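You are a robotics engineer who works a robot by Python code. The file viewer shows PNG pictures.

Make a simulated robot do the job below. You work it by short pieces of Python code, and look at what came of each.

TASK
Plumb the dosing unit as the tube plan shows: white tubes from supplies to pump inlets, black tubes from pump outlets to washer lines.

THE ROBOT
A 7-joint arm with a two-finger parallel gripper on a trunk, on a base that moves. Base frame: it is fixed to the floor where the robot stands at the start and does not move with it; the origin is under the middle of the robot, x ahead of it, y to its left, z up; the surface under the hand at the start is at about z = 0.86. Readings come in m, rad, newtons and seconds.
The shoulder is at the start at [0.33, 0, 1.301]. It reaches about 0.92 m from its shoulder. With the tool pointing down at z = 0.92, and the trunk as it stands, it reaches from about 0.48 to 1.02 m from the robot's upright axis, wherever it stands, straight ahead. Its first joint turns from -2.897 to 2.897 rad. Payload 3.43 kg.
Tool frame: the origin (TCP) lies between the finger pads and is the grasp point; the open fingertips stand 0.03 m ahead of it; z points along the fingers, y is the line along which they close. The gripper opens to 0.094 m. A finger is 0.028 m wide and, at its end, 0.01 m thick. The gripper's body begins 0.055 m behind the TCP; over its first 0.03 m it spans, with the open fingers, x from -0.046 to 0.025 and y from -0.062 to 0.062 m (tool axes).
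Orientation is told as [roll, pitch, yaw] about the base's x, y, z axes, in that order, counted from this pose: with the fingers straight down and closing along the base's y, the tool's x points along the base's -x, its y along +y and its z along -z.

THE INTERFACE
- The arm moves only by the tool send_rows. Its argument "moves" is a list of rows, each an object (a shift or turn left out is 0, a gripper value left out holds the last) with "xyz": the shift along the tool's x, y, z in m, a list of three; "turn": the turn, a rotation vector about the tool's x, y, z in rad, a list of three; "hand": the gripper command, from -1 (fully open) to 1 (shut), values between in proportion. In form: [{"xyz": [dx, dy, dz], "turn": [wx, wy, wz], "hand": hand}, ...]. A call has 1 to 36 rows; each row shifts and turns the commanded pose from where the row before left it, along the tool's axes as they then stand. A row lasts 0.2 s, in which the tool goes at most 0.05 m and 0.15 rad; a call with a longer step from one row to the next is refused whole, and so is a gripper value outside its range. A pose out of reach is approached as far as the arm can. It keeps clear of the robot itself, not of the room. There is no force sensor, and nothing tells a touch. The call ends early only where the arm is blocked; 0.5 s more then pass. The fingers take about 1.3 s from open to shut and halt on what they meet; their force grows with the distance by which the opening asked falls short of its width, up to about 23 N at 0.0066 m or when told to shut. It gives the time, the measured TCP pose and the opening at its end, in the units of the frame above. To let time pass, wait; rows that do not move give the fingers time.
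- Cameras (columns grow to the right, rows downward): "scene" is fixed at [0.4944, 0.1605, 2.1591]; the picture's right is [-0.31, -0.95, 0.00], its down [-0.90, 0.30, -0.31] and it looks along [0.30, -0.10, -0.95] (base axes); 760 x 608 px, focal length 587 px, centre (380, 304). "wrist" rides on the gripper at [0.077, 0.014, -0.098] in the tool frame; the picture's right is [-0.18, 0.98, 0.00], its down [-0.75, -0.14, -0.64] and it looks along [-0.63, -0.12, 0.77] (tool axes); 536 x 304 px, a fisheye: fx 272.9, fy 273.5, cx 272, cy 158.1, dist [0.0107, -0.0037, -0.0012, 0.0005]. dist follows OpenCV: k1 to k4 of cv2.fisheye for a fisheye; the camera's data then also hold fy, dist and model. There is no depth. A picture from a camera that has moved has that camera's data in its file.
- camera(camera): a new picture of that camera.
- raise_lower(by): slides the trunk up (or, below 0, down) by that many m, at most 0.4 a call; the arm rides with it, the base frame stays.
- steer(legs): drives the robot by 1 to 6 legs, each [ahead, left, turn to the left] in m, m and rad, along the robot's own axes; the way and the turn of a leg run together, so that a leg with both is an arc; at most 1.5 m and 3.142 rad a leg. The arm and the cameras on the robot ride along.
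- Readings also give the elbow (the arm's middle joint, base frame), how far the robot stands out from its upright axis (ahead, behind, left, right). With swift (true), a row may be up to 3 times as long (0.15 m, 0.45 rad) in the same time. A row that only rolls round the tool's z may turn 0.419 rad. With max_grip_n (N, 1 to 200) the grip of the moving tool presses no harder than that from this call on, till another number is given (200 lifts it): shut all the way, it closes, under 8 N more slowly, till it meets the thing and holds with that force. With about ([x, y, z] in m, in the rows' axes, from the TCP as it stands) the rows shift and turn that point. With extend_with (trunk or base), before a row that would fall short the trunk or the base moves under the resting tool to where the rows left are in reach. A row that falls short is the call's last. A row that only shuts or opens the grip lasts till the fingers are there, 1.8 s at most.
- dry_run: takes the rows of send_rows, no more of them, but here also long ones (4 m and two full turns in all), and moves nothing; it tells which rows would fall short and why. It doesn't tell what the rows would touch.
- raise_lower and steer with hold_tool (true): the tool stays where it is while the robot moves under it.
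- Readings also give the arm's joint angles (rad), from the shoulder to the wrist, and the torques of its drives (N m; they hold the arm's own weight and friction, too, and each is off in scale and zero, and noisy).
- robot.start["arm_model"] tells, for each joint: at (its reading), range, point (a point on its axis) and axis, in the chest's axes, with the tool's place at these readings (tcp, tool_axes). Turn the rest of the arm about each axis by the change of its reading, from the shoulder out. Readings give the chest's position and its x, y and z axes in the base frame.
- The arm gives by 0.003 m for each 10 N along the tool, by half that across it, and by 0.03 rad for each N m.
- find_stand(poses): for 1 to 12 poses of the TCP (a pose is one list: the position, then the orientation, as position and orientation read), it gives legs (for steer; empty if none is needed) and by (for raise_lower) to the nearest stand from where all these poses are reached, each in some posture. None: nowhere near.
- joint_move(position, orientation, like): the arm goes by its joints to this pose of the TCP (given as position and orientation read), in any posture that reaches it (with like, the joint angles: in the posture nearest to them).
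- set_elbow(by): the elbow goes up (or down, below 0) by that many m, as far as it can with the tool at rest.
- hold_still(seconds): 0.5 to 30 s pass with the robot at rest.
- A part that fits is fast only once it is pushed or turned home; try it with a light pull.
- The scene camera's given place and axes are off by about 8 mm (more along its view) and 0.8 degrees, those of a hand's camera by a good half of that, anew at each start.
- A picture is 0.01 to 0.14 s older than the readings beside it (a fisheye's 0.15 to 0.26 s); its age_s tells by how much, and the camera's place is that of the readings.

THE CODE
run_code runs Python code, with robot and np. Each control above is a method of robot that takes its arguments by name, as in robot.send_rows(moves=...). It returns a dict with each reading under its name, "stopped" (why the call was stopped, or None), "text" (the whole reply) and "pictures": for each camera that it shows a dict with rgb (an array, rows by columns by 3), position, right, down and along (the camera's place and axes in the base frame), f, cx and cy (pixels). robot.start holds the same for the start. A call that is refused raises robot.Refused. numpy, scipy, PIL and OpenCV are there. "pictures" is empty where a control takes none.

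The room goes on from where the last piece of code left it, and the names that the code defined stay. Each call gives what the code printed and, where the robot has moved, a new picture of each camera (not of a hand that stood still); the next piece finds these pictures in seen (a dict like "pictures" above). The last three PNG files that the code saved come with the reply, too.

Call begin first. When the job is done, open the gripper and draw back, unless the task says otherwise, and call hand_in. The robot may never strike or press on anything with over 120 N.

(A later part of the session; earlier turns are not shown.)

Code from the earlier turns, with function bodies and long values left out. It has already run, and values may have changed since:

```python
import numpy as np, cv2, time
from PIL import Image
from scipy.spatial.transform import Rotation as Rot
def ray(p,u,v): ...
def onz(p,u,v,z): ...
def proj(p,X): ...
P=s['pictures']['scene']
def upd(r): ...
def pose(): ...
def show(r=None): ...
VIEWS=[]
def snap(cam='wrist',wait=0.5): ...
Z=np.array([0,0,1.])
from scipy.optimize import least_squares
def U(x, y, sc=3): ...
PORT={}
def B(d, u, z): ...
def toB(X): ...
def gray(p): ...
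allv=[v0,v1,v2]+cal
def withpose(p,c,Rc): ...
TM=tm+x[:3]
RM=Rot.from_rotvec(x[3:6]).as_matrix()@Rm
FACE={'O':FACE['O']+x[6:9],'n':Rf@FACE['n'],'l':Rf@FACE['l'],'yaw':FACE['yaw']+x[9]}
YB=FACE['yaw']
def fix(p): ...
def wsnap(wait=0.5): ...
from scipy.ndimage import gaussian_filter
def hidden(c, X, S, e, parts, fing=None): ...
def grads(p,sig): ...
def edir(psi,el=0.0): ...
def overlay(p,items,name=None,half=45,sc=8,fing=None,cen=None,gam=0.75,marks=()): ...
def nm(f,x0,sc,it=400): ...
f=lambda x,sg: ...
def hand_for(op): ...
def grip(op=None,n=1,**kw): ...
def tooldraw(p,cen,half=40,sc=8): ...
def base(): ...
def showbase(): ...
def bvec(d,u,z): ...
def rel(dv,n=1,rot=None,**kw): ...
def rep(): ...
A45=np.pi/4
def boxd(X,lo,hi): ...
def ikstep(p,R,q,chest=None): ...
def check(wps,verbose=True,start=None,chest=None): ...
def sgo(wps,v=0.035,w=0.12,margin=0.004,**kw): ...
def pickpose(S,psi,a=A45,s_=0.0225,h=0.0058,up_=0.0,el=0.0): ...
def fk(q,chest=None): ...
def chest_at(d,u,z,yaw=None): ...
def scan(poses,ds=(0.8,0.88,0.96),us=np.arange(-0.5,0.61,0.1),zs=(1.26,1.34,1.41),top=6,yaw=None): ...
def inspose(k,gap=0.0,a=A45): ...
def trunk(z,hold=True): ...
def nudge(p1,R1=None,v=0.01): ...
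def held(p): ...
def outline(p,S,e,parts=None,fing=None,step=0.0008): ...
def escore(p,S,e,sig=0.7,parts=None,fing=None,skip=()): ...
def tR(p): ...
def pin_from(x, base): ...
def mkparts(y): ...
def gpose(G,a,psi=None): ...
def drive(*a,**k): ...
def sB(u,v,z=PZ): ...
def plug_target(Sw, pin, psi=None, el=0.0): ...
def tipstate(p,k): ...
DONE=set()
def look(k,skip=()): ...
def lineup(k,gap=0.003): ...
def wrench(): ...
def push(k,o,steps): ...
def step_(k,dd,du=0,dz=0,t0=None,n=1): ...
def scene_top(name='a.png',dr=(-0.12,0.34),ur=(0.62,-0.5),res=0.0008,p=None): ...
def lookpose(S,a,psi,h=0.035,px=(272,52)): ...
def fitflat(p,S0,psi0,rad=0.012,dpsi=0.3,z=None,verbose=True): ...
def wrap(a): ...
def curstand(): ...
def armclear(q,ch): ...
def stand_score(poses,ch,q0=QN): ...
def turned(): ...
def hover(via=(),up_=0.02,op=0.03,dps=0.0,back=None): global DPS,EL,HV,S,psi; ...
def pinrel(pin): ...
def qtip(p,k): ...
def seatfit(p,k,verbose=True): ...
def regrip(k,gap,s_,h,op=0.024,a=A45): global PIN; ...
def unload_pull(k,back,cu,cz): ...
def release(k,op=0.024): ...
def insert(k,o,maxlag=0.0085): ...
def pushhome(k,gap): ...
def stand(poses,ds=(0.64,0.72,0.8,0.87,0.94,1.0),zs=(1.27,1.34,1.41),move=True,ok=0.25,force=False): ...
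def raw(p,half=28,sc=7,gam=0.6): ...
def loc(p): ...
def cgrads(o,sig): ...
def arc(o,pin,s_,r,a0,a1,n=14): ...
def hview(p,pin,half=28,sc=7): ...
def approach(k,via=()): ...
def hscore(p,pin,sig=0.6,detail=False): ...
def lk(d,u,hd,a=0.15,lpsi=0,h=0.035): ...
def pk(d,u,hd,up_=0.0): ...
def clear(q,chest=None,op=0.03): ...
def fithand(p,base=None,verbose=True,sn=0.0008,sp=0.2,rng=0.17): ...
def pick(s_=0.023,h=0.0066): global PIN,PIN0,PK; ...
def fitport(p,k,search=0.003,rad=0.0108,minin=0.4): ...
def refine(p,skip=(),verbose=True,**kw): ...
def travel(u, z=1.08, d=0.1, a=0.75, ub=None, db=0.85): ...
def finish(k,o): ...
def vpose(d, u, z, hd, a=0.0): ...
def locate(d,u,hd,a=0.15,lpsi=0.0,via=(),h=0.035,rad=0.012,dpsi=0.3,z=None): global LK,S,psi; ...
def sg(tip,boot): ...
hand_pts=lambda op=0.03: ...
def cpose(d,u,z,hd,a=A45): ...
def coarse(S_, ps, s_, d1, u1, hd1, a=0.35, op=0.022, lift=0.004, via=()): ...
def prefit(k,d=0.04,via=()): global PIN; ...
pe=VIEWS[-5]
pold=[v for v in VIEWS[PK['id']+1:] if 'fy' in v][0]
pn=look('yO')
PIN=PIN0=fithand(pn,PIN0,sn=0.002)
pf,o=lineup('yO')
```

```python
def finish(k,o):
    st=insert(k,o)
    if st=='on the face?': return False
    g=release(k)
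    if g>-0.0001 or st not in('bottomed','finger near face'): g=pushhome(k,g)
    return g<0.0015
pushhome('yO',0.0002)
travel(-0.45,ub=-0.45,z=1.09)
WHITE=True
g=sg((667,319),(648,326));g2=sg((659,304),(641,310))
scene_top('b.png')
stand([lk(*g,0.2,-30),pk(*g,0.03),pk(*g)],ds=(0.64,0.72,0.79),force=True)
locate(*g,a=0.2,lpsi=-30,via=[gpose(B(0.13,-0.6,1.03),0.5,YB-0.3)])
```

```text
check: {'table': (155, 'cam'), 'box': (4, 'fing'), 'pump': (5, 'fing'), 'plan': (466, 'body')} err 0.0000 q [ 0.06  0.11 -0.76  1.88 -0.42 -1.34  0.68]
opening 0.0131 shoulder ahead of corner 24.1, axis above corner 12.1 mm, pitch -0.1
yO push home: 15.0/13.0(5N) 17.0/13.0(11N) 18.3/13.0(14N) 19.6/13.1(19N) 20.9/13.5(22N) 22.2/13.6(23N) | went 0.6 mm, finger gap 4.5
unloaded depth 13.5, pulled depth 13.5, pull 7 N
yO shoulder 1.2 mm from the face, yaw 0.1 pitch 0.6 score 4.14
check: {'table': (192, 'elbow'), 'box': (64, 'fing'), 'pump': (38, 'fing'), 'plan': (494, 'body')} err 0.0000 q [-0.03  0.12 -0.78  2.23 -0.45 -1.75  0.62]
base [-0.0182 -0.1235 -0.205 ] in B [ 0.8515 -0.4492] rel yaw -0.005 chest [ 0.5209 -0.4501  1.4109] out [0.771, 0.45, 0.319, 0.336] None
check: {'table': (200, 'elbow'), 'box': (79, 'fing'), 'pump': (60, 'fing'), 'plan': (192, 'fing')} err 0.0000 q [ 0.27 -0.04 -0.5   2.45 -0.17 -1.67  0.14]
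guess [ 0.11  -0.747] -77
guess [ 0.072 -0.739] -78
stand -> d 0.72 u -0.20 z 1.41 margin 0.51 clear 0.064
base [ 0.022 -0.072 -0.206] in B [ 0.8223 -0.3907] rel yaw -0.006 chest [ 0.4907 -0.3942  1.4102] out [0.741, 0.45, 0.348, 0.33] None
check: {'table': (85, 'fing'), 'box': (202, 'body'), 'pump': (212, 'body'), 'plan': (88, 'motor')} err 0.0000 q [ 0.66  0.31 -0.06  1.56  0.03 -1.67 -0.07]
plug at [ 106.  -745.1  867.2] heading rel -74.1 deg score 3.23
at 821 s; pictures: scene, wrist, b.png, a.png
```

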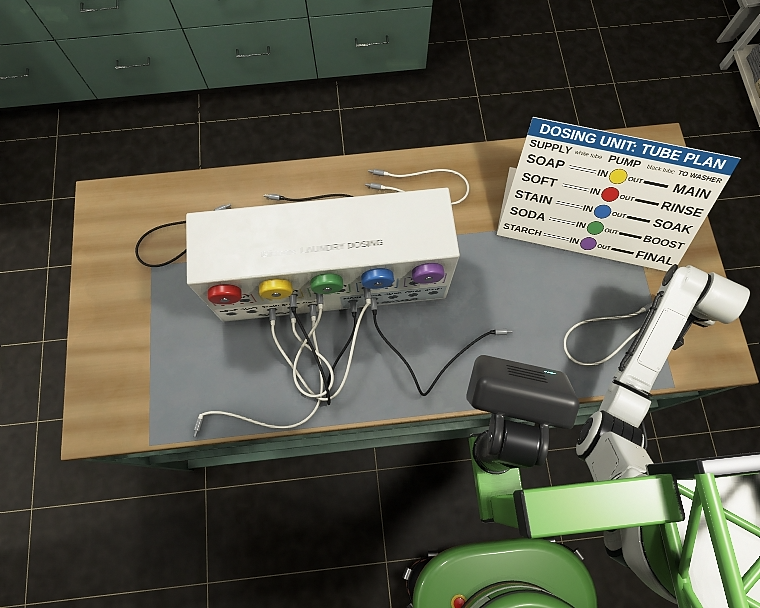

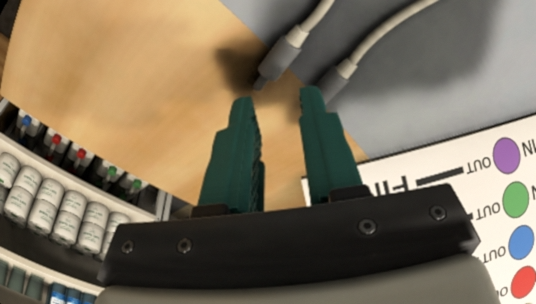

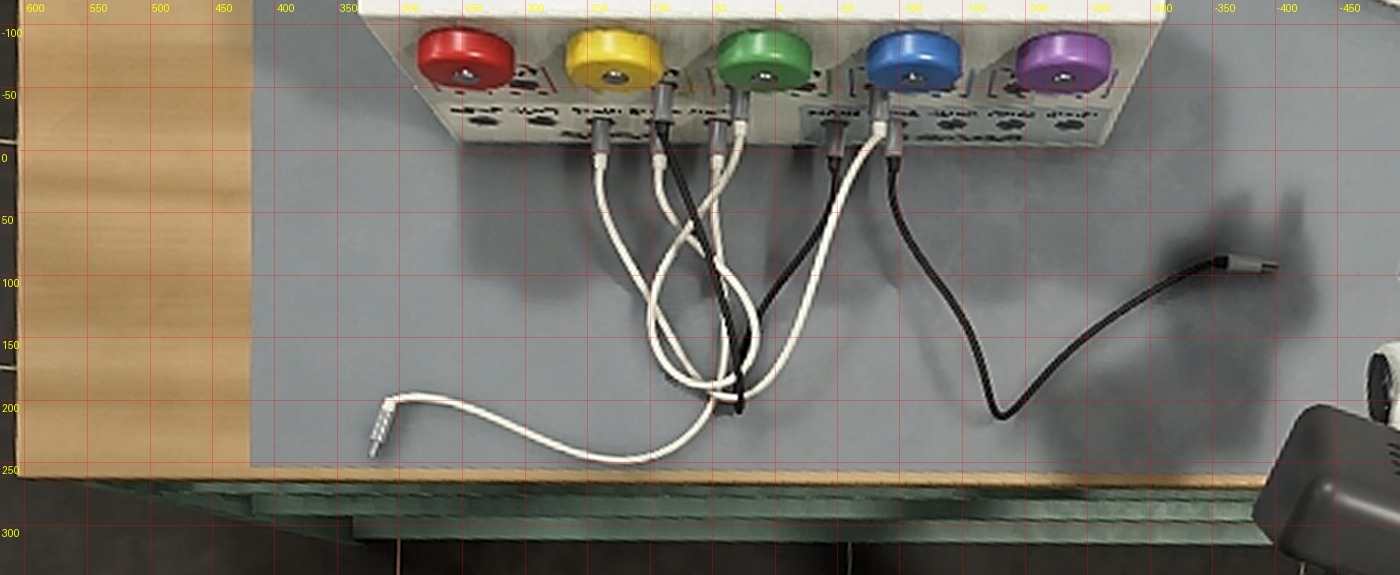

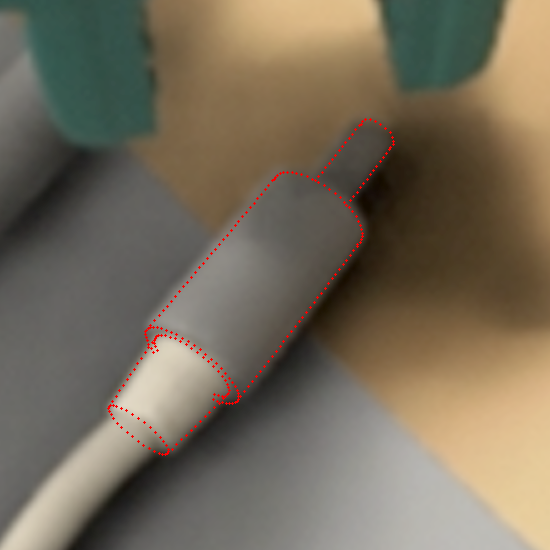

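```python
stand([pk(0.106,-0.745,-74,0.03),pk(0.106,-0.745,-74)],ds=(0.64,0.72,0.79))
hover(back=bvec(0.0,0,0.015))
pick()
p,R=pose()
sgo([(p+bvec(0.0,0,0.02),R),gpose(B(0.11,-0.70,1.0),A45,YB-0.9)],v=0.02,w=0.08)
showbase()
wps=[gpose(B(0.10,-0.68,1.2),1.1,YB-0.7),gpose(B(0.10,-0.68,1.4),1.5,YB-0.6),gpose(B(0.10,-0.68,1.56),1.8,YB-0.5)]
scan([pose()]+wps,ds=(0.79,0.84),us=np.arange(-0.4,0.0,0.1),zs=(1.41,));
```

```text
stand ok 0.81 0.045
check: {'table': (50, 'cam'), 'box': (241, 'fore'), 'pump': (255, 'fore'), 'plan': (91, 'motor')} err 0.0000 q [ 0.46  0.03 -0.11  1.58 -0.66 -1.18  1.07]
joint fit: shift [0.3 0.3 1.3] z 868.4 dpsi 0.5 el 0.1 lat 1.2 score 6.82
corner err mm: along 0.4 side -0.3 up -0.2
opening 0.0127 | shoulder ahead of corner 22.6, axis above corner 6.8 mm, pitch -0.1
in hand: dy -0.07 dn -0.15 mm dpitch 0.1 dyaw 0.3 deg, scores [ 5.8  5.3 -5.8  6.4] | shoulder ahead of corner 22.6, axis above corner 6.7 mm, pitch 0.0
check: {'table': (50, 'cam'), 'box': (242, 'fore'), 'pump': (257, 'fore'), 'plan': (107, 'fing')} err 0.0000 q [ 0.47 -0.02 -0.08  2.05 -0.36 -1.32  0.46]
base [ 0.0219 -0.0721 -0.206 ] in B [ 0.8224 -0.3908] rel yaw -0.006 chest [ 0.4905 -0.3942  1.4102] out [0.739, 0.45, 0.348, 0.331] None
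[ 0.71  0.71  0.17  0.84 -0.1   1.41]
[ 0.6   0.6   0.15  0.79 -0.1   1.41]
[ 0.5   0.5   0.14  0.84 -0.2   1.41]
[ 0.4   0.4   0.12  0.79 -0.2   1.41]
[ 0.27  0.27  0.13  0.84 -0.3   1.41]
[ 0.15  0.15  0.11  0.79 -0.3   1.41]
at 831 s; pictures: scene, wrist, a.png
```

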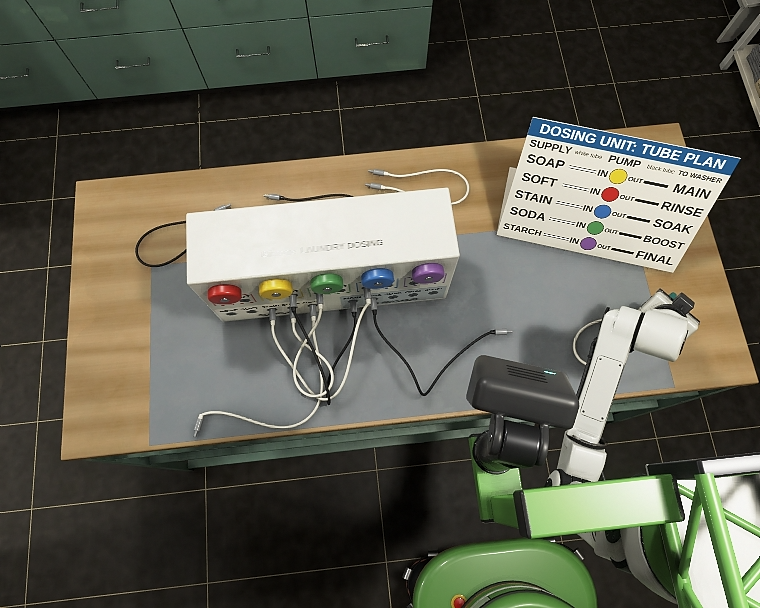

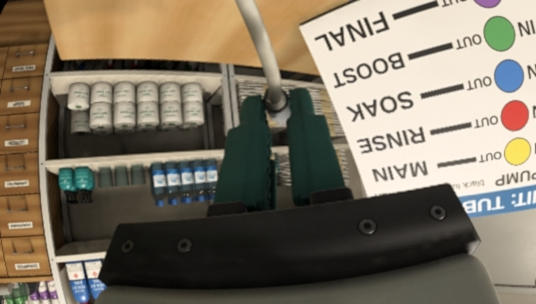

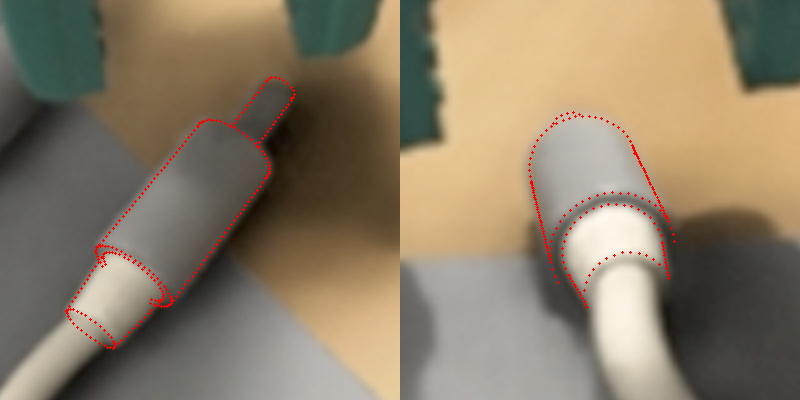

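```python
drive(0.84,-0.27)
wps=[gpose(B(0.10,-0.67,1.2),1.1,YB-0.7),gpose(B(0.10,-0.66,1.4),1.5,YB-0.6),gpose(B(0.10,-0.66,1.58),1.85,YB-0.5)]
sgo(wps,v=0.015,w=0.06);upd(robot.hold_still(seconds=3))
drive(0.84,0.3,hold=False);s1=snap('scene',0);drive(0.85,0.85,hold=False);upd(robot.hold_still(seconds=6));print(toB(pose()[0]))
sgo([gpose(B(0.08,0.46,1.40),1.6,YB-0.4),gpose(B(0.08,0.46,1.33),1.4,YB-0.3),gpose(B(0.08,0.38,1.26),1.15,YB-0.2)],v=0.01,w=0.06)
Image.fromarray(s1['rgb']).save('a.png')
```

```text
base [ 0.0302  0.0494 -0.205 ] in B [ 0.8385 -0.2701] rel yaw -0.005 chest [ 0.5081 -0.2719  1.4102] out [0.758, 0.449, 0.315, 0.45] None
check: {'table': (170, 'fore'), 'box': (257, 'fore'), 'pump': (270, 'fore'), 'plan': (113, 'fing')} err 0.0000 q [ 0.73  0.86  0.01  2.32  0.24 -1.33  0.  ]
base [ 0.1471  0.6072 -0.22  ] in B [0.835  0.2998] rel yaw -0.020 chest [0.5062 0.2965 1.41  ] out [0.753, 0.45, 0.32, 0.404] None
base [ 0.2374  1.1482 -0.206 ] in B [0.8542 0.8479] rel yaw -0.006 chest [0.5251 0.8468 1.4108] out [0.753, 0.45, 0.313, 0.404] None
[0.1434 0.467  1.5817]
check: {'table': (210, 'elbow'), 'box': (179, 'fing'), 'pump': (196, 'fing'), 'plan': (798, 'fing')} err 0.0000 q [ 0.93  0.61  0.01  1.96  0.67 -1.56 -0.38]
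at 870 s; pictures: scene, wrist, a.png
```

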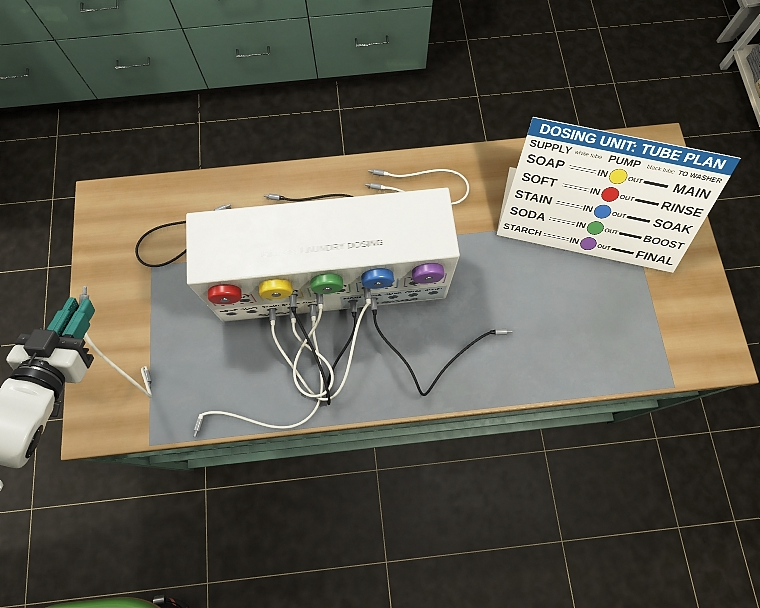

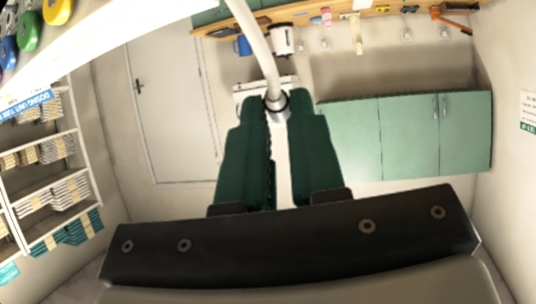

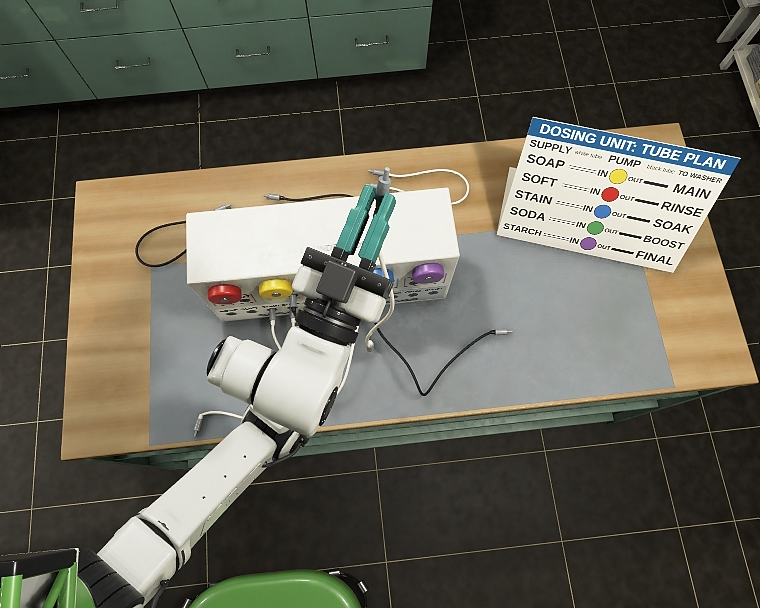

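```python
drive(0.85,0.62)
sgo([gpose(B(0.07,0.28,1.16),0.9),gpose(B(0.07,0.21,1.04),0.75)],v=0.02,w=0.08)
drive(0.85,0.4)
o=approach('SOFT')
if np.hypot(o[1],o[2])<0.001: print(finish('SOFT',o))
```

```text
base [ 0.1915  0.9262 -0.211 ] in B [0.855  0.6213] rel yaw -0.011 chest [0.521  0.6172 1.4102] out [0.791, 0.45, 0.342, 0.342] None
check: {'table': (178, 'elbow'), 'box': (49, 'fing'), 'pump': (23, 'fing'), 'plan': (603, 'body')} err 0.0000 q [ 0.86  0.44 -0.06  1.73  0.54 -1.58 -0.64]
base [ 0.1547  0.7082 -0.21  ] in B [0.8476 0.4003] rel yaw -0.010 chest [0.5163 0.3969 1.4096] out [0.8, 0.45, 0.324, 0.338] None
check: {'table': (132, 'cam'), 'box': (42, 'fing'), 'pump': (25, 'fing'), 'plan': (574, 'body')} err 0.0000 q [ 0.6   0.02 -0.15  2.03  0.33 -1.33 -0.41]
in hand: dy 0.04 dn 0.08 mm dpitch -1.3 dyaw -0.5 deg, scores [ 4.9  3.8 -7.   5.2] | shoulder ahead of corner 22.5, axis above corner 6.8 mm, pitch -1.3
check: {'table': (77, 'cam'), 'box': (27, 'fing'), 'pump': (50, 'motor'), 'plan': (568, 'body')} err 0.0000 q [ 0.59  0.01 -0.15  1.87  0.36 -1.15 -0.47]
  SOFT tip gap 10.4 du -0.13 dz -0.31 mm; axis yaw -0.1 pitch 0.1 deg; finger gap 27.5
  SOFT tip gap 2.2 du -0.22 dz 0.06 mm; axis yaw -0.2 pitch 0.1 deg; finger gap 19.3
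  ports used 2 corr [ 0.2  0.3 -0.6  0.2  0.   0.1]
SOFT cmd/real: 2.5/1.4(3N) 5.0/2.6(4N) 7.5/3.0(7N) | du -0.3 dz -0.6 finger gap 14.1 on the face?
False
at 894 s; pictures: scene, wrist, b.png
```

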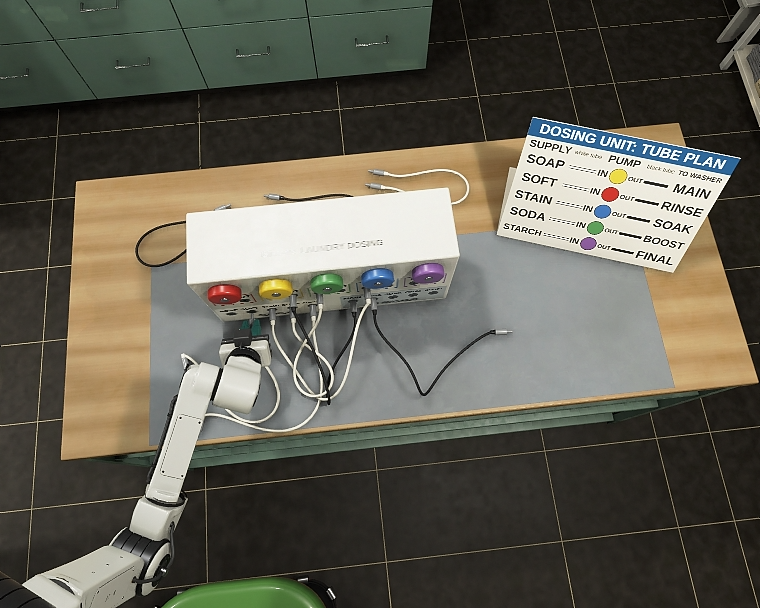

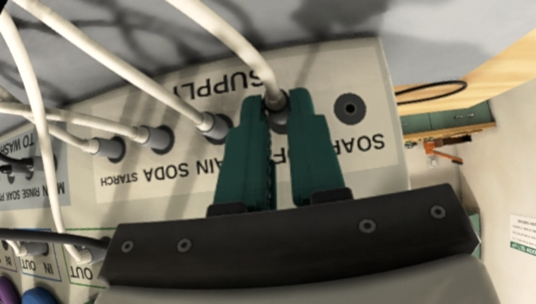

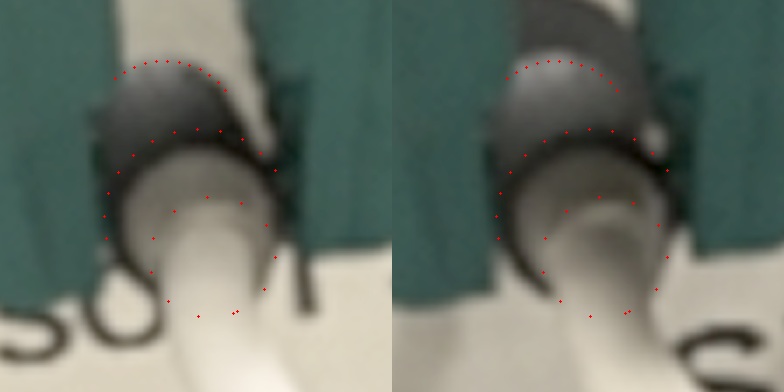

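```python
pf=VIEWS[-1];pe=[v for v in VIEWS[-8:] if 'loc' in v][0]
rel(bvec(0.025,0,0),n=3)
sgo([plug_target(B(0.07,0.2,0.975),PIN)],v=0.015)
pn=look('SOFT');f1=fithand(pn,PIN0,sn=0.002);f2=fithand(pf,PIN0,sn=0.002)
Image.fromarray(np.hstack([hview(PK,PIN0),hview(pf,f2),hview(pn,f1)])).save('a.png')
```

```text
check: {'table': (96, 'cam'), 'box': (55, 'fing'), 'pump': (72, 'fing'), 'plan': (586, 'body')} err 0.0000 q [ 0.59 -0.08 -0.13  2.15  0.34 -1.33 -0.43]
in hand: dy 0.16 dn 0.03 mm dpitch -0.1 dyaw 0.3 deg, scores [ 2.9  6.4 -8.7  4.6] | shoulder ahead of corner 22.6, axis above corner 6.7 mm, pitch -0.0
in hand: dy 0.11 dn 0.32 mm dpitch 1.0 dyaw -0.2 deg, scores [ 5.7  4.2 -5.6  5.1] | shoulder ahead of corner 22.7, axis above corner 7.0 mm, pitch 1.1
at 897 s; pictures: scene, wrist, a.png
```

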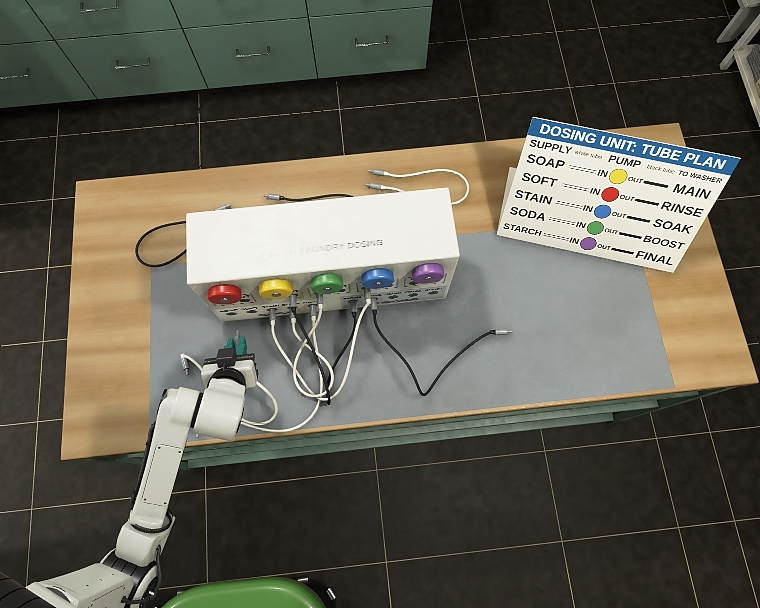

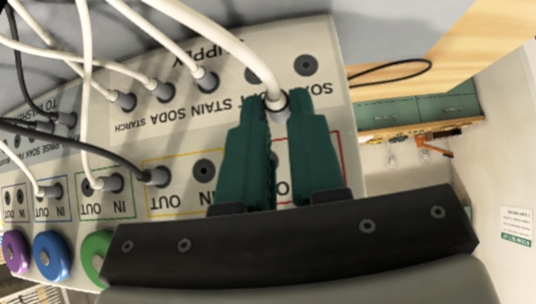

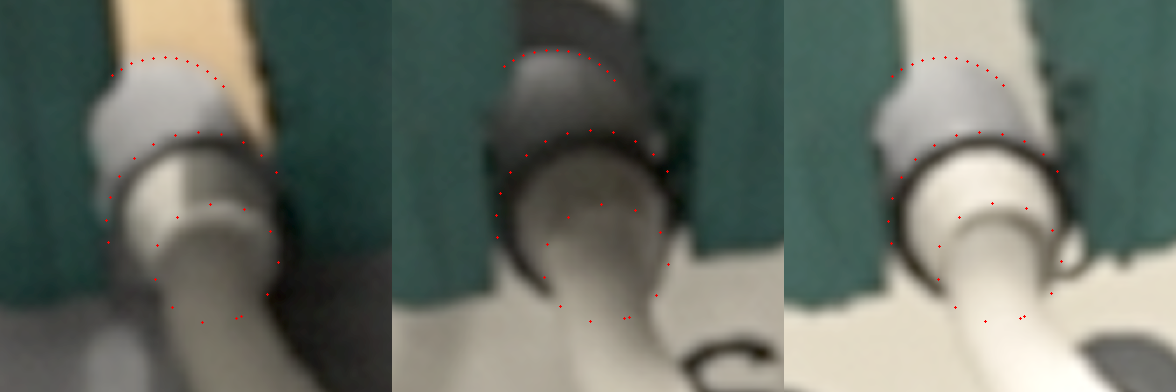

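```python
PIN=f1
sgo([plug_target(B(0.045,0.18,0.94),PIN)],v=0.015)
pf,o=lineup('SOFT');refine(pf,skip={'SOFT'})
print(finish('SOFT',o))
```

```text
check: {'table': (102, 'cam'), 'box': (47, 'fing'), 'pump': (62, 'motor'), 'plan': (577, 'body')} err 0.0000 q [ 0.58 -0.01 -0.12  1.98  0.34 -1.25 -0.45]
check: {'table': (80, 'cam'), 'box': (26, 'fing'), 'pump': (49, 'motor'), 'plan': (568, 'body')} err 0.0000 q [ 0.56  0.02 -0.14  1.87  0.33 -1.17 -0.44]
  SOFT tip gap 9.1 du -0.23 dz -0.16 mm; axis yaw -0.2 pitch 0.1 deg; finger gap 26.0
  SOFT tip gap 3.0 du -0.02 dz -0.31 mm; axis yaw -0.1 pitch 0.0 deg; finger gap 19.8
  ports used 1 corr [-0.1  0.1 -0.2 -0.   0.   0. ]
ports {'SOAP': (np.float64(1.0), [0.0, -0.0])} corr mm/mrad [-0.1  0.1 -0.2 -0.   0.   0. ]
SOFT cmd/real: 2.5/0.3(4N) 5.0/3.4(6N) 7.5/6.1(6N) 10.0/7.1(9N) 11.5/7.2(11N) 13.0/7.3(12N) 14.5/8.3(15N) 16.0/8.8(17N) 17.5/10.1(19N) 19.0/13.0(16N) 20.5/14.8(16N) 22.0/15.0(17N) | du 0.1 dz -0.1 finger gap 1.6 bottomed
unloaded depth 14.9, pulled depth 14.7, pull 5 N
SOFT shoulder -0.2 mm from the face, yaw 0.1 pitch 0.3 score 3.94
True
at 919 s; pictures: scene, wrist, a.png
```

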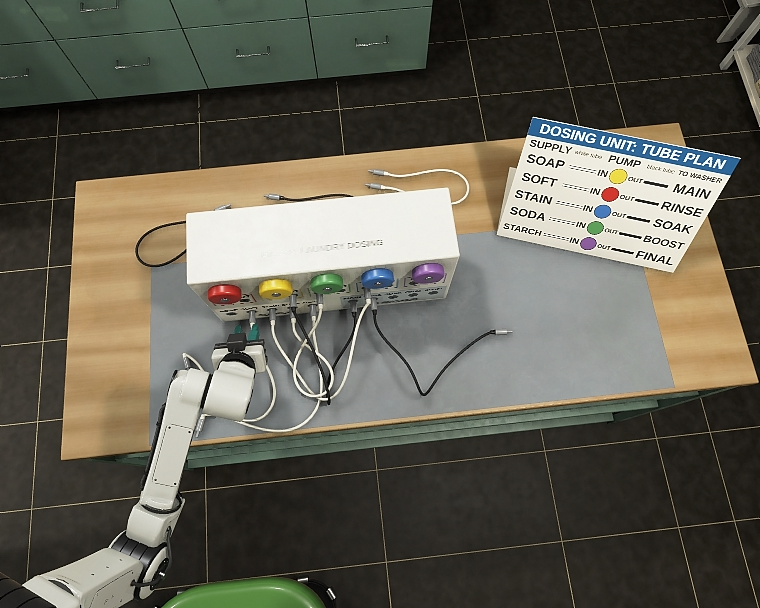

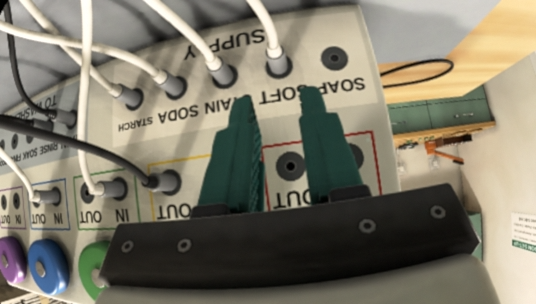

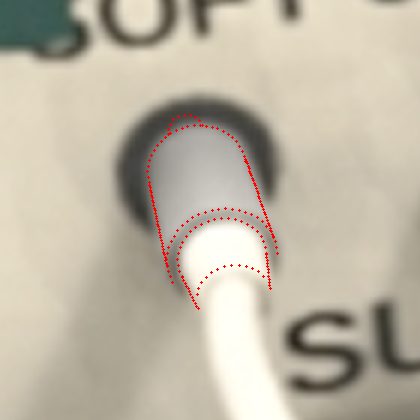

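```python
sgo([gpose(B(0.08,0.25,1.07),0.75),gpose(B(0.05,0.45,1.15),0.7)],v=0.03)
scene_top('c.png')
drive(0.85,0.75,hold=False)
FL=[]
for hd,G in ((20,B(0.0,0.85,1.25)),(65,B(0.15,1.05,1.2)),(110,B(0.45,1.2,1.15))):
    sgo([gpose(G,0.45,YB+np.radians(hd))]);FL.append(wsnap())
Image.fromarray(np.vstack([cv2.resize(p['rgb'][::-1,::-1],None,fx=1.5,fy=1.5) for p in FL])).save('a.png')
```

```text
check: {'table': (149, 'cam'), 'box': (49, 'fing'), 'pump': (29, 'fing'), 'plan': (587, 'body')} err 0.0000 q [ 0.1   0.27 -0.51  2.35 -0.15 -1.93  0.33]
base [ 0.2211  1.0492 -0.211 ] in B [0.8505 0.7477] rel yaw -0.011 chest [0.5199 0.7458 1.4105] out [0.817, 0.45, 0.348, 0.329] None
check: {'table': (201, 'elbow'), 'box': (353, 'elbow'), 'pump': (366, 'elbow'), 'plan': (1007, 'elbow')} err 0.0034 q [ 0.54  1.02 -1.03  2.17  0.9  -2.01  0.8 ]
check: {'table': (393, 'elbow'), 'box': (344, 'elbow'), 'pump': (357, 'elbow'), 'plan': (953, 'elbow')} err 0.0000 q [ 0.4   1.33 -1.49  2.35  1.14 -1.47  0.76]
check: {'table': (395, 'elbow'), 'box': (392, 'elbow'), 'pump': (412, 'elbow'), 'plan': (1036, 'elbow')} err 0.0000 q [-0.26  1.29 -1.64  2.38  1.03 -1.38  0.71]
at 936 s; pictures: scene, wrist, c.png, a.png
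```

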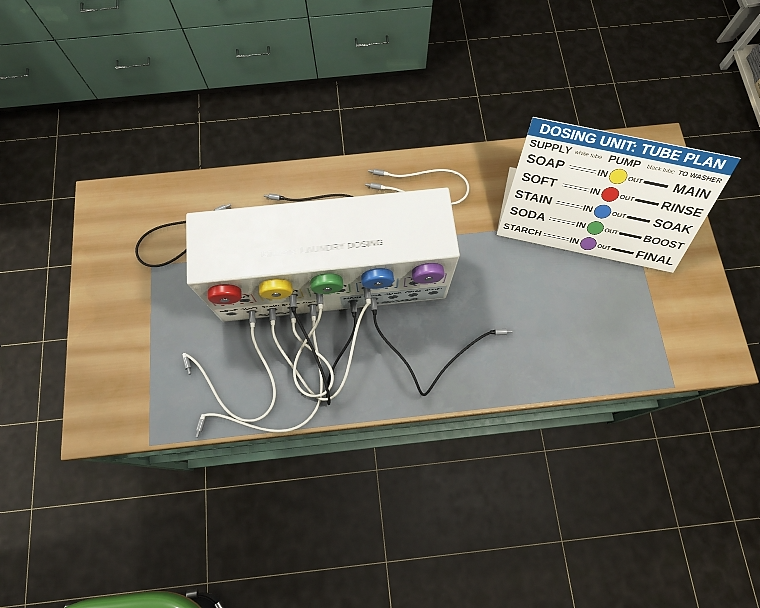

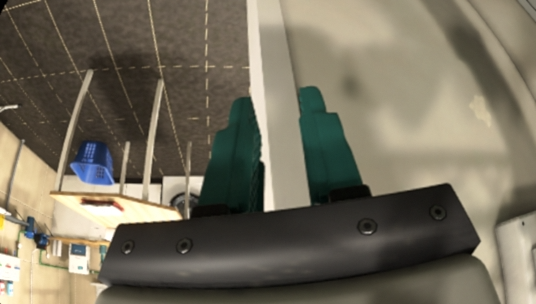

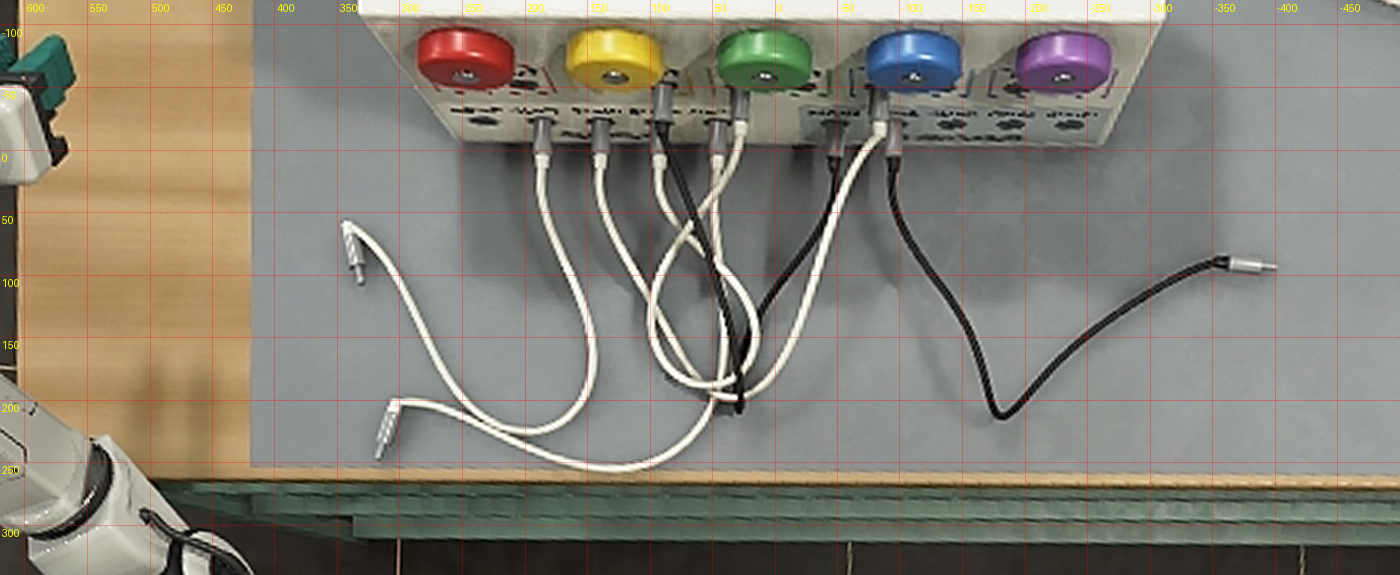

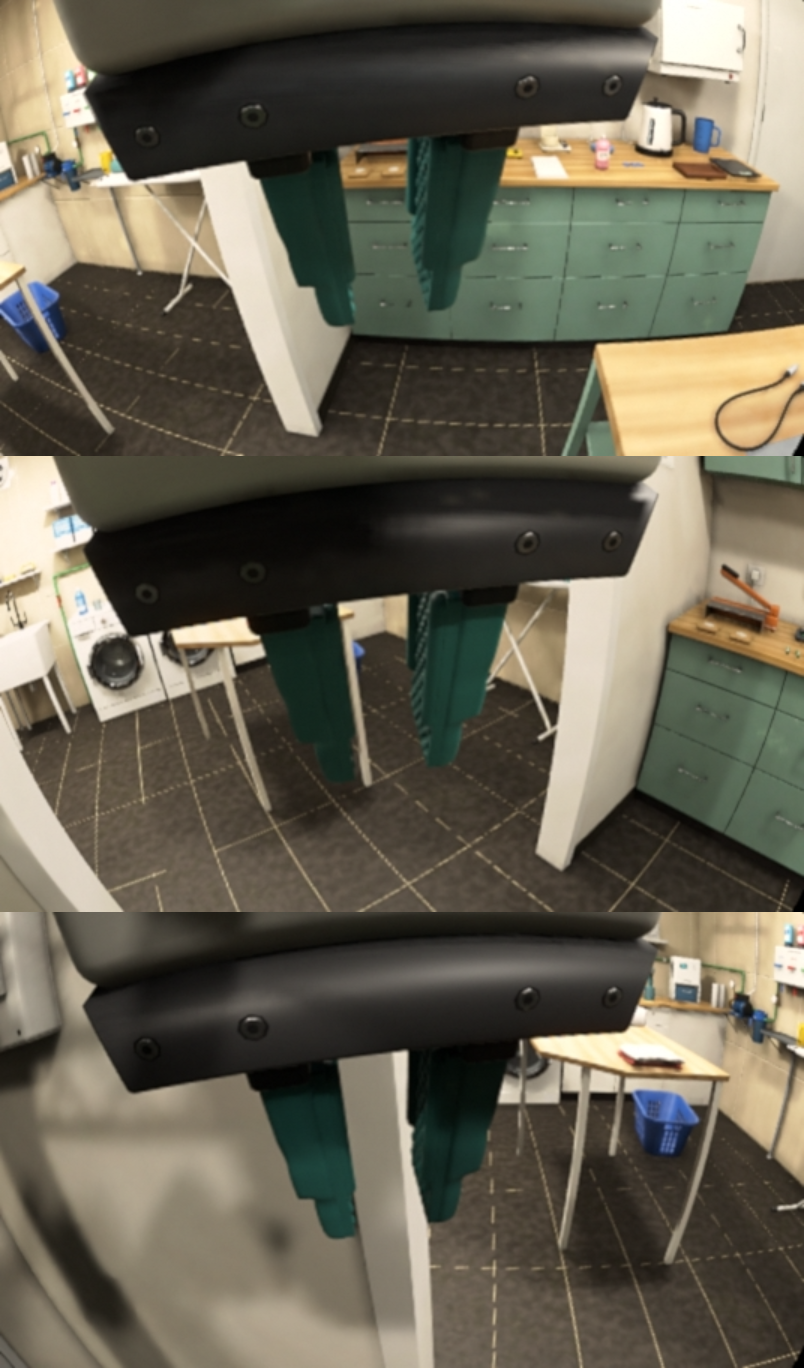

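```python
sgo([gpose(B(0.15,1.05,1.2),0.45,YB+np.radians(65)),gpose(B(0.02,0.85,1.2),0.6,YB+np.radians(20))]);show()
def fl(i,x,y,z=0.0): return toB(onz(FL[i],*U(x,y-456*i,1.5),z))[:2].round(2)
print('far jamb',fl(0,288,432),fl(0,319,437),fl(1,537,853),fl(1,563,868),fl(1,574,850))
print('wall/cabinet corner',fl(0,350,335),fl(1,637,790),'cabinet',fl(0,550,340),fl(0,730,330),fl(1,790,875))
print('table legs other room',fl(0,112,430),fl(1,367,785),fl(1,268,810),fl(2,565,1248),fl(2,668,1262))
print('own table corner',fl(0,597,346,0.86))
def hline(i,x,y):
    o,d=ray(FL[i],*U(x,y-456*i,1.5));return toB(o)[:2],np.array([-d@FACE['n'],d@FACE['l']])
def cross2(a,b):
    t=np.linalg.solve(np.stack([a[1],-b[1]],1),b[0]-a[0]);return (a[0]+t[0]*a[1]).round(2)
print('near jamb',cross2(hline(1,60,830),hline(2,415,1150)),cross2(hline(1,20,830),hline(2,402,1150)))
print('scene: cabinet',[toB(onz(P,u,v,0.0))[:2].round(2) for u,v in [(0,108),(200,90),(425,70)]],'shelf right',[toB(onz(P,u,v,0.0))[:2].round(2) for u,v in [(720,70),(755,130)]])
```

```text
check: {'table': (368, 'elbow'), 'box': (324, 'elbow'), 'pump': (332, 'elbow'), 'plan': (936, 'elbow')} err 0.0000 q [ 0.84  1.27 -1.55  2.34  0.83 -1.51  1.08]
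t 940.3 pos [1.054, 0.9853, 1.2275] ori [0.001, -0.594, 0.155] open 0.0237 stop None 
  q [0.827, 1.258, -1.536, 2.328, 0.84, -1.52, 1.056] elbow [0.7581, 0.6968, 1.2976] tau [-1.81, 16.66, 9.07, 3.31, -1.22, 0.11, 0.13]
far jamb [-0.73  1.53] [-0.74  1.4 ] [-0.74  1.53] [-0.76  1.41] [-0.86  1.43]
wall/cabinet corner [-1.36  1.44] [-1.38  1.42] cabinet [-1.38  0.46] [-1.38 -0.57] [-1.36  0.54]
table legs other room [-0.47  2.35] [-0.46  2.35] [0.02 2.48] [0.01 2.48] [-0.47  2.36]
own table corner [-0.4   0.61]
near jamb [0.5  1.56] [0.49 1.42]
scene: cabinet [array([-1.38,  1.38]), array([-1.37,  0.52]), array([-1.36, -0.48])] shelf right [array([-1.21, -1.78]), array([-0.89, -1.84])]
at 940 s; pictures: scene, wrist
```

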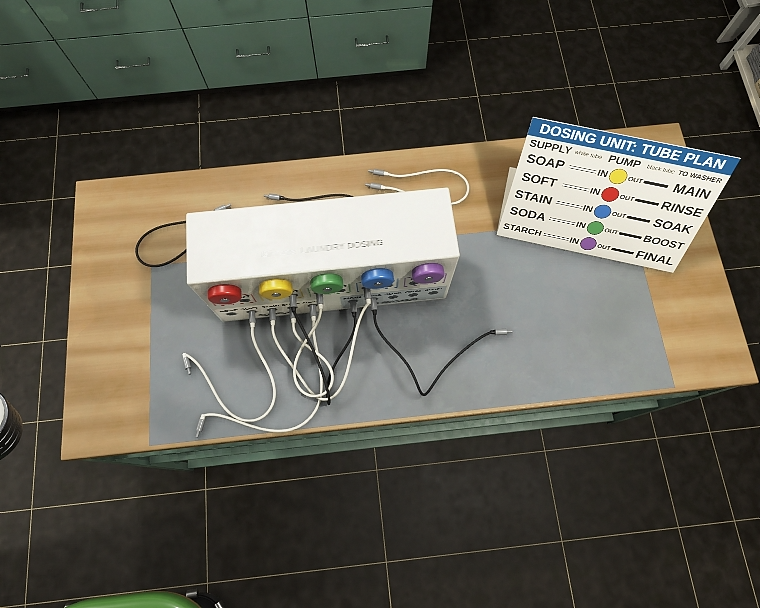

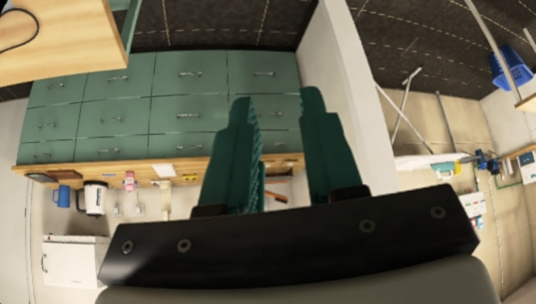

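```python
RES=0.0004;UR=(0.262,-0.262);ZR=(1.045,0.865)
from scipy.ndimage import binary_dilation
def handmask(p):
    I=p['rgb'].astype(int);m=(I[...,1]-I[...,0]>14)&(I[...,2]-I[...,0]>4)
    m=binary_dilation(cv2.morphologyEx(m.astype(np.uint8),cv2.MORPH_OPEN,np.ones((3,3))),iterations=4)
    b=np.zeros(m.shape,np.uint8);cv2.fillPoly(b,[np.array([[92,303],[92,255],[100,208],[290,200],[420,183],[440,162],[472,162],[486,190],[486,250],[505,303]])],1)
    return m|b.astype(bool)
us=np.arange(UR[0],UR[1],-RES);zs=np.arange(ZR[0],ZR[1],-RES);UU,ZZ=np.meshgrid(us,zs)
WF=FACE['O']+UU[...,None]*FACE['l']+ZZ[...,None]*Z
acc=np.zeros(UU.shape);wt=np.zeros(UU.shape)
for p in allv:
    if p['id']==8: continue
    for k in ('t2','R2'): p.pop(k,None)
    refine(p,verbose=False)
    uv=proj(p,WF.reshape(-1,3)).reshape(UU.shape+(2,)).astype(np.float32)
    g=cv2.remap(np.log(gray(p)+10).astype(np.float32),uv[...,0],uv[...,1],cv2.INTER_CUBIC)
    ok=cv2.remap((~handmask(p)).astype(np.float32),uv[...,0],uv[...,1],cv2.INTER_LINEAR)>0.99
    ok&=(uv[...,0]>8)&(uv[...,0]<527)&(uv[...,1]>4)&(uv[...,1]<299)
    V=p['position']-WF;dist=np.linalg.norm(V,axis=2);w=ok*((-V@FACE['n'])/dist**2)**6
    w=w*gaussian_filter(ok.astype(float),6)**4
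    bg=gaussian_filter(g*ok,25)/(gaussian_filter(ok.astype(float),25)+1e-6)
    acc+=w*(g-bg);wt+=w
REF=(acc/(wt+1e-12)).astype(np.float32)
Image.fromarray(np.clip(190+REF*130,0,255).astype(np.uint8)).save('a.png')
HP_,HZ=26,20;LM=[]
for z in (0.9415,0.886,1.021):
    for u in np.arange(0.24,-0.2401,-0.02):
        j=int(round((UR[0]-u)/RES));i=int(round((ZR[0]-z)/RES));T=REF[i-HZ:i+HZ+1,j-HP_:j+HP_+1]
        if (wt[i-HZ:i+HZ+1,j-HP_:j+HP_+1]>1e-3).all() and T.std()>0.2: LM.append((us[j],zs[i],T.copy()))
print(len(LM))
def landmarks(p,m=7):
    out=[];Lg=np.log(gray(p)+10).astype(np.float32);hm=handmask(p)
    du=-RES*np.arange(-HP_-m,HP_+m+1);dz=-RES*np.arange(-HZ-m,HZ+m+1);DU,DZ=np.meshgrid(du,dz)
    for u,z,T in LM:
        X0=B(0,u,z);v=p['position']-X0;dist=np.linalg.norm(v)
        if dist>0.3 or -v@FACE['n']<0.55*dist: continue
        uv=proj(p,(X0+DU[...,None]*FACE['l']+DZ[...,None]*Z).reshape(-1,3)).reshape(DU.shape+(2,)).astype(np.float32)
        if uv[...,0].min()<2 or uv[...,0].max()>533 or uv[...,1].min()<2 or uv[...,1].max()>301: continue
        if hm[uv[m:-m,m:-m,1].astype(int),uv[m:-m,m:-m,0].astype(int)].any(): continue
        c=cv2.matchTemplate(cv2.remap(Lg,uv[...,0],uv[...,1],cv2.INTER_CUBIC),T,cv2.TM_CCOEFF_NORMED);i,j=np.unravel_index(c.argmax(),c.shape)
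        if c[i,j]<0.92 or not(0<i<2*m and 0<j<2*m): continue
        sj=0.5*(c[i,j-1]-c[i,j+1])/(c[i,j-1]-2*c[i,j]+c[i,j+1]);si=0.5*(c[i-1,j]-c[i+1,j])/(c[i-1,j]-2*c[i,j]+c[i+1,j])
        out.append((X0,proj(p,X0-RES*(j+sj-m)*FACE['l']-RES*(i+si-m)*Z)[0]))
    return out
def refine(p,skip=(),verbose=True,**kw):
    fix(p)
    det={k:d for k in PORT if k not in set(skip)-DONE for d in [fitport(p,k)] if d};lm=landmarks(p)
    p['det']=dict(det,**{'lm%d'%i:1 for i in range(len(lm))})
    if len(p['det'])==0:
        if verbose: print('no ports')
        return p
    ks=list(det);X=np.array([B(0,*PORT[k]) for k in ks]+[l[0] for l in lm]);uv=np.array([det[k]['uv'] for k in ks]+[l[1] for l in lm])
    spx=np.array([0.08 if det[k]['frac']>0.85 else 0.25 for k in ks]+[0.15]*len(lm))[:,None]
    def mk(x):
        R=Rot.from_rotvec(x[3:]).as_matrix()@p['R'];t=p['tcp']+x[:3];return t,R
    def f(x):
        t,R=mk(x);o=withpose(p,t+R@TM,R@RM)
        return np.r_[((proj(o,X)-uv)/spx).ravel(),x[:3]/0.0007,x[3:]/0.0012]
    r=least_squares(f,np.zeros(6),x_scale=0.001,loss='soft_l1',f_scale=1.5)
    t,R=mk(r.x);p['t2'],p['R2']=t,R;Rc=R@RM
    p['position']=t+R@TM;p['right'],p['down'],p['along']=Rc[:,0],Rc[:,1],Rc[:,2];p['corr']=r.x
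    if verbose: print('ports',len(ks),'letters',len(lm),'rms px %.2f'%np.sqrt(np.mean((r.fun[:-6].reshape(-1,2)*spx)**2)),'corr mm/mrad',(r.x*1000).round(1))
    return p
for p in [pf]+VIEWS[pf['id']+1:pf['id']+5]+[pn]: refine(p,skip={'SOFT'})
```

```text
54
ports 1 letters 6 rms px 0.04 corr mm/mrad [-0.4  0.1 -0.2  0.3  0.1 -0.2]
ports 2 letters 6 rms px 0.08 corr mm/mrad [ 0.  -0.2  0.2  0.6  0.4  0.2]
ports 1 letters 7 rms px 0.05 corr mm/mrad [-0.4 -0.7 -0.1  0.2  0.5  0.2]
ports 2 letters 7 rms px 0.11 corr mm/mrad [-0.2  0.6  0.7  0.2  0.2  0.1]
ports 2 letters 7 rms px 0.09 corr mm/mrad [0.1 0.2 0.2 0.3 0.4 0.6]
ports 11 letters 5 rms px 0.09 corr mm/mrad [ 0.1  0.1 -0.2  0.  -0.   0. ]
at 940 s; pictures: a.png
```

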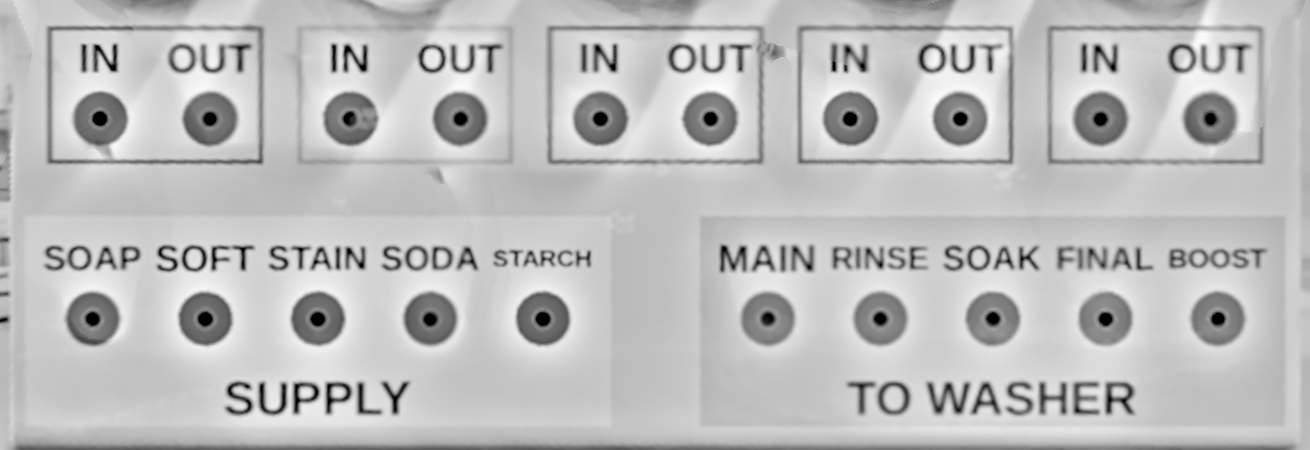

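```python
_clear=clear
def clear(q,chest=None,op=0.03):
    out=_clear(q,chest,op);p,R,pts,axs=fk(q,chest);out['wall']=(1.41-0.1-max(toB(np.vstack([pts[3:],p]))[:,1]),'arm');return out
print('base front',toB(onz(P,490,542,0.25))[0]-0.8223,toB(onz(P,490,542,0.35))[0]-0.8223)
print(sB(231,205),sB(215,209),sB(136,250))
sgo([gpose(B(0.0,0.6,1.15),0.6,YB-0.2)])
gA=(-0.318,0.237,-78)
scan([gpose(B(-0.1,0.5,1.1),0.5,YB-0.5),lk(*gA,0.25,-50),pk(*gA,0.03),pk(*gA)],ds=(0.58,0.62),us=np.arange(0.5,0.96,0.05),zs=(1.2,1.27,1.34,1.41));
```

```text
base front -0.24690331506409513 -0.25579335946559034
[-0.3024  0.223   0.8668] [-0.296   0.2622  0.8668] [-0.2089  0.4528  0.8668]
check: {'table': (334, 'fing'), 'box': (303, 'body'), 'pump': (329, 'elbow'), 'plan': (920, 'elbow'), 'wall': (479, 'arm')} err 0.0000 q [ 1.27  1.16 -1.62  2.21  0.68 -1.49  1.07]
[0.   0.   0.04 0.58 0.5  1.34]
[0.   0.   0.04 0.58 0.55 1.34]
[0.   0.   0.04 0.58 0.6  1.34]
[0.   0.   0.04 0.62 0.5  1.34]
[0.   0.   0.04 0.62 0.55 1.34]
[0.   0.   0.04 0.62 0.6  1.27]
at 942 s; pictures: scene, wrist
```

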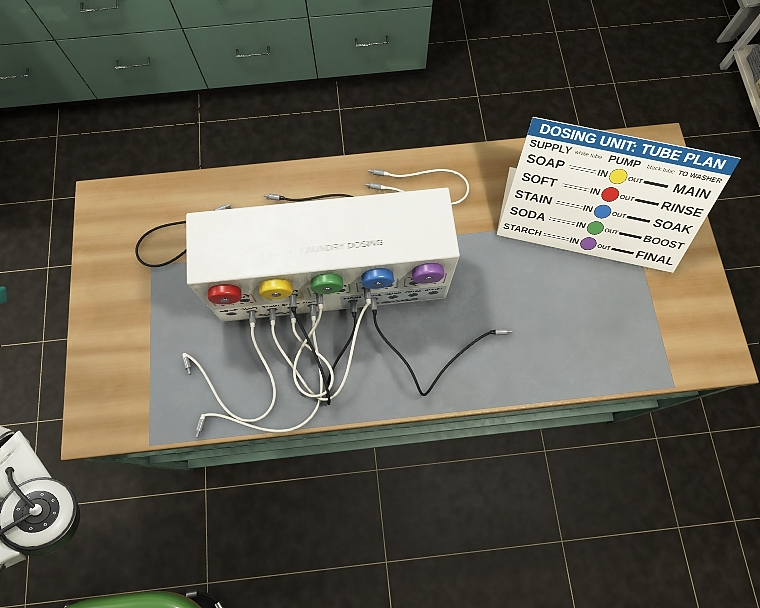

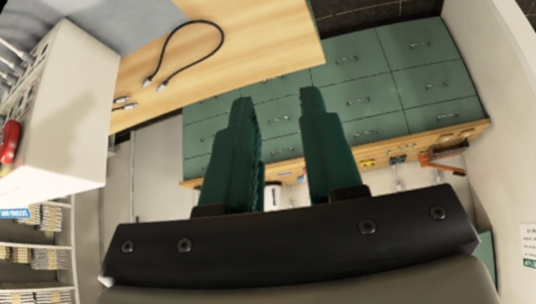

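```python
gA=(-0.303,0.237,-82)
for ps_ in ([lk(*gA,0.45,-70)],[pk(*gA,0.03),pk(*gA)]):
    scan(ps_,ds=(0.58,0.62),us=np.arange(0.5,0.96,0.1),zs=(1.2,1.27,1.34,1.41),top=4);print()
    scan(ps_,ds=(0.2,0.3,0.4,0.5),us=(0.99,),zs=(1.2,1.27,1.34,1.41),top=4);print('--')
```

```text
[0.61 0.61 0.12 0.58 0.5  1.41]
[0.58 0.58 0.11 0.58 0.6  1.34]
[0.54 0.54 0.1  0.62 0.5  1.34]
[0.49 0.49 0.08 0.62 0.6  1.27]

[0.24 0.24 0.11 0.2  0.99 1.2 ]
[0.09 0.09 0.15 0.2  0.99 1.27]
--
[0.42 0.44 0.04 0.58 0.6  1.34]
[0.41 0.58 0.04 0.58 0.5  1.34]
[0.37 0.4  0.04 0.58 0.7  1.27]
[0.35 0.35 0.04 0.62 0.5  1.34]

[0.52 0.52 0.06 0.2  0.99 1.27]
[0.36 0.43 0.04 0.3  0.99 1.2 ]
[0.29 0.29 0.08 0.2  0.99 1.34]
[0.25 0.25 0.07 0.3  0.99 1.27]
--
at 942 s; pictures: none, as the robot has not moved
```

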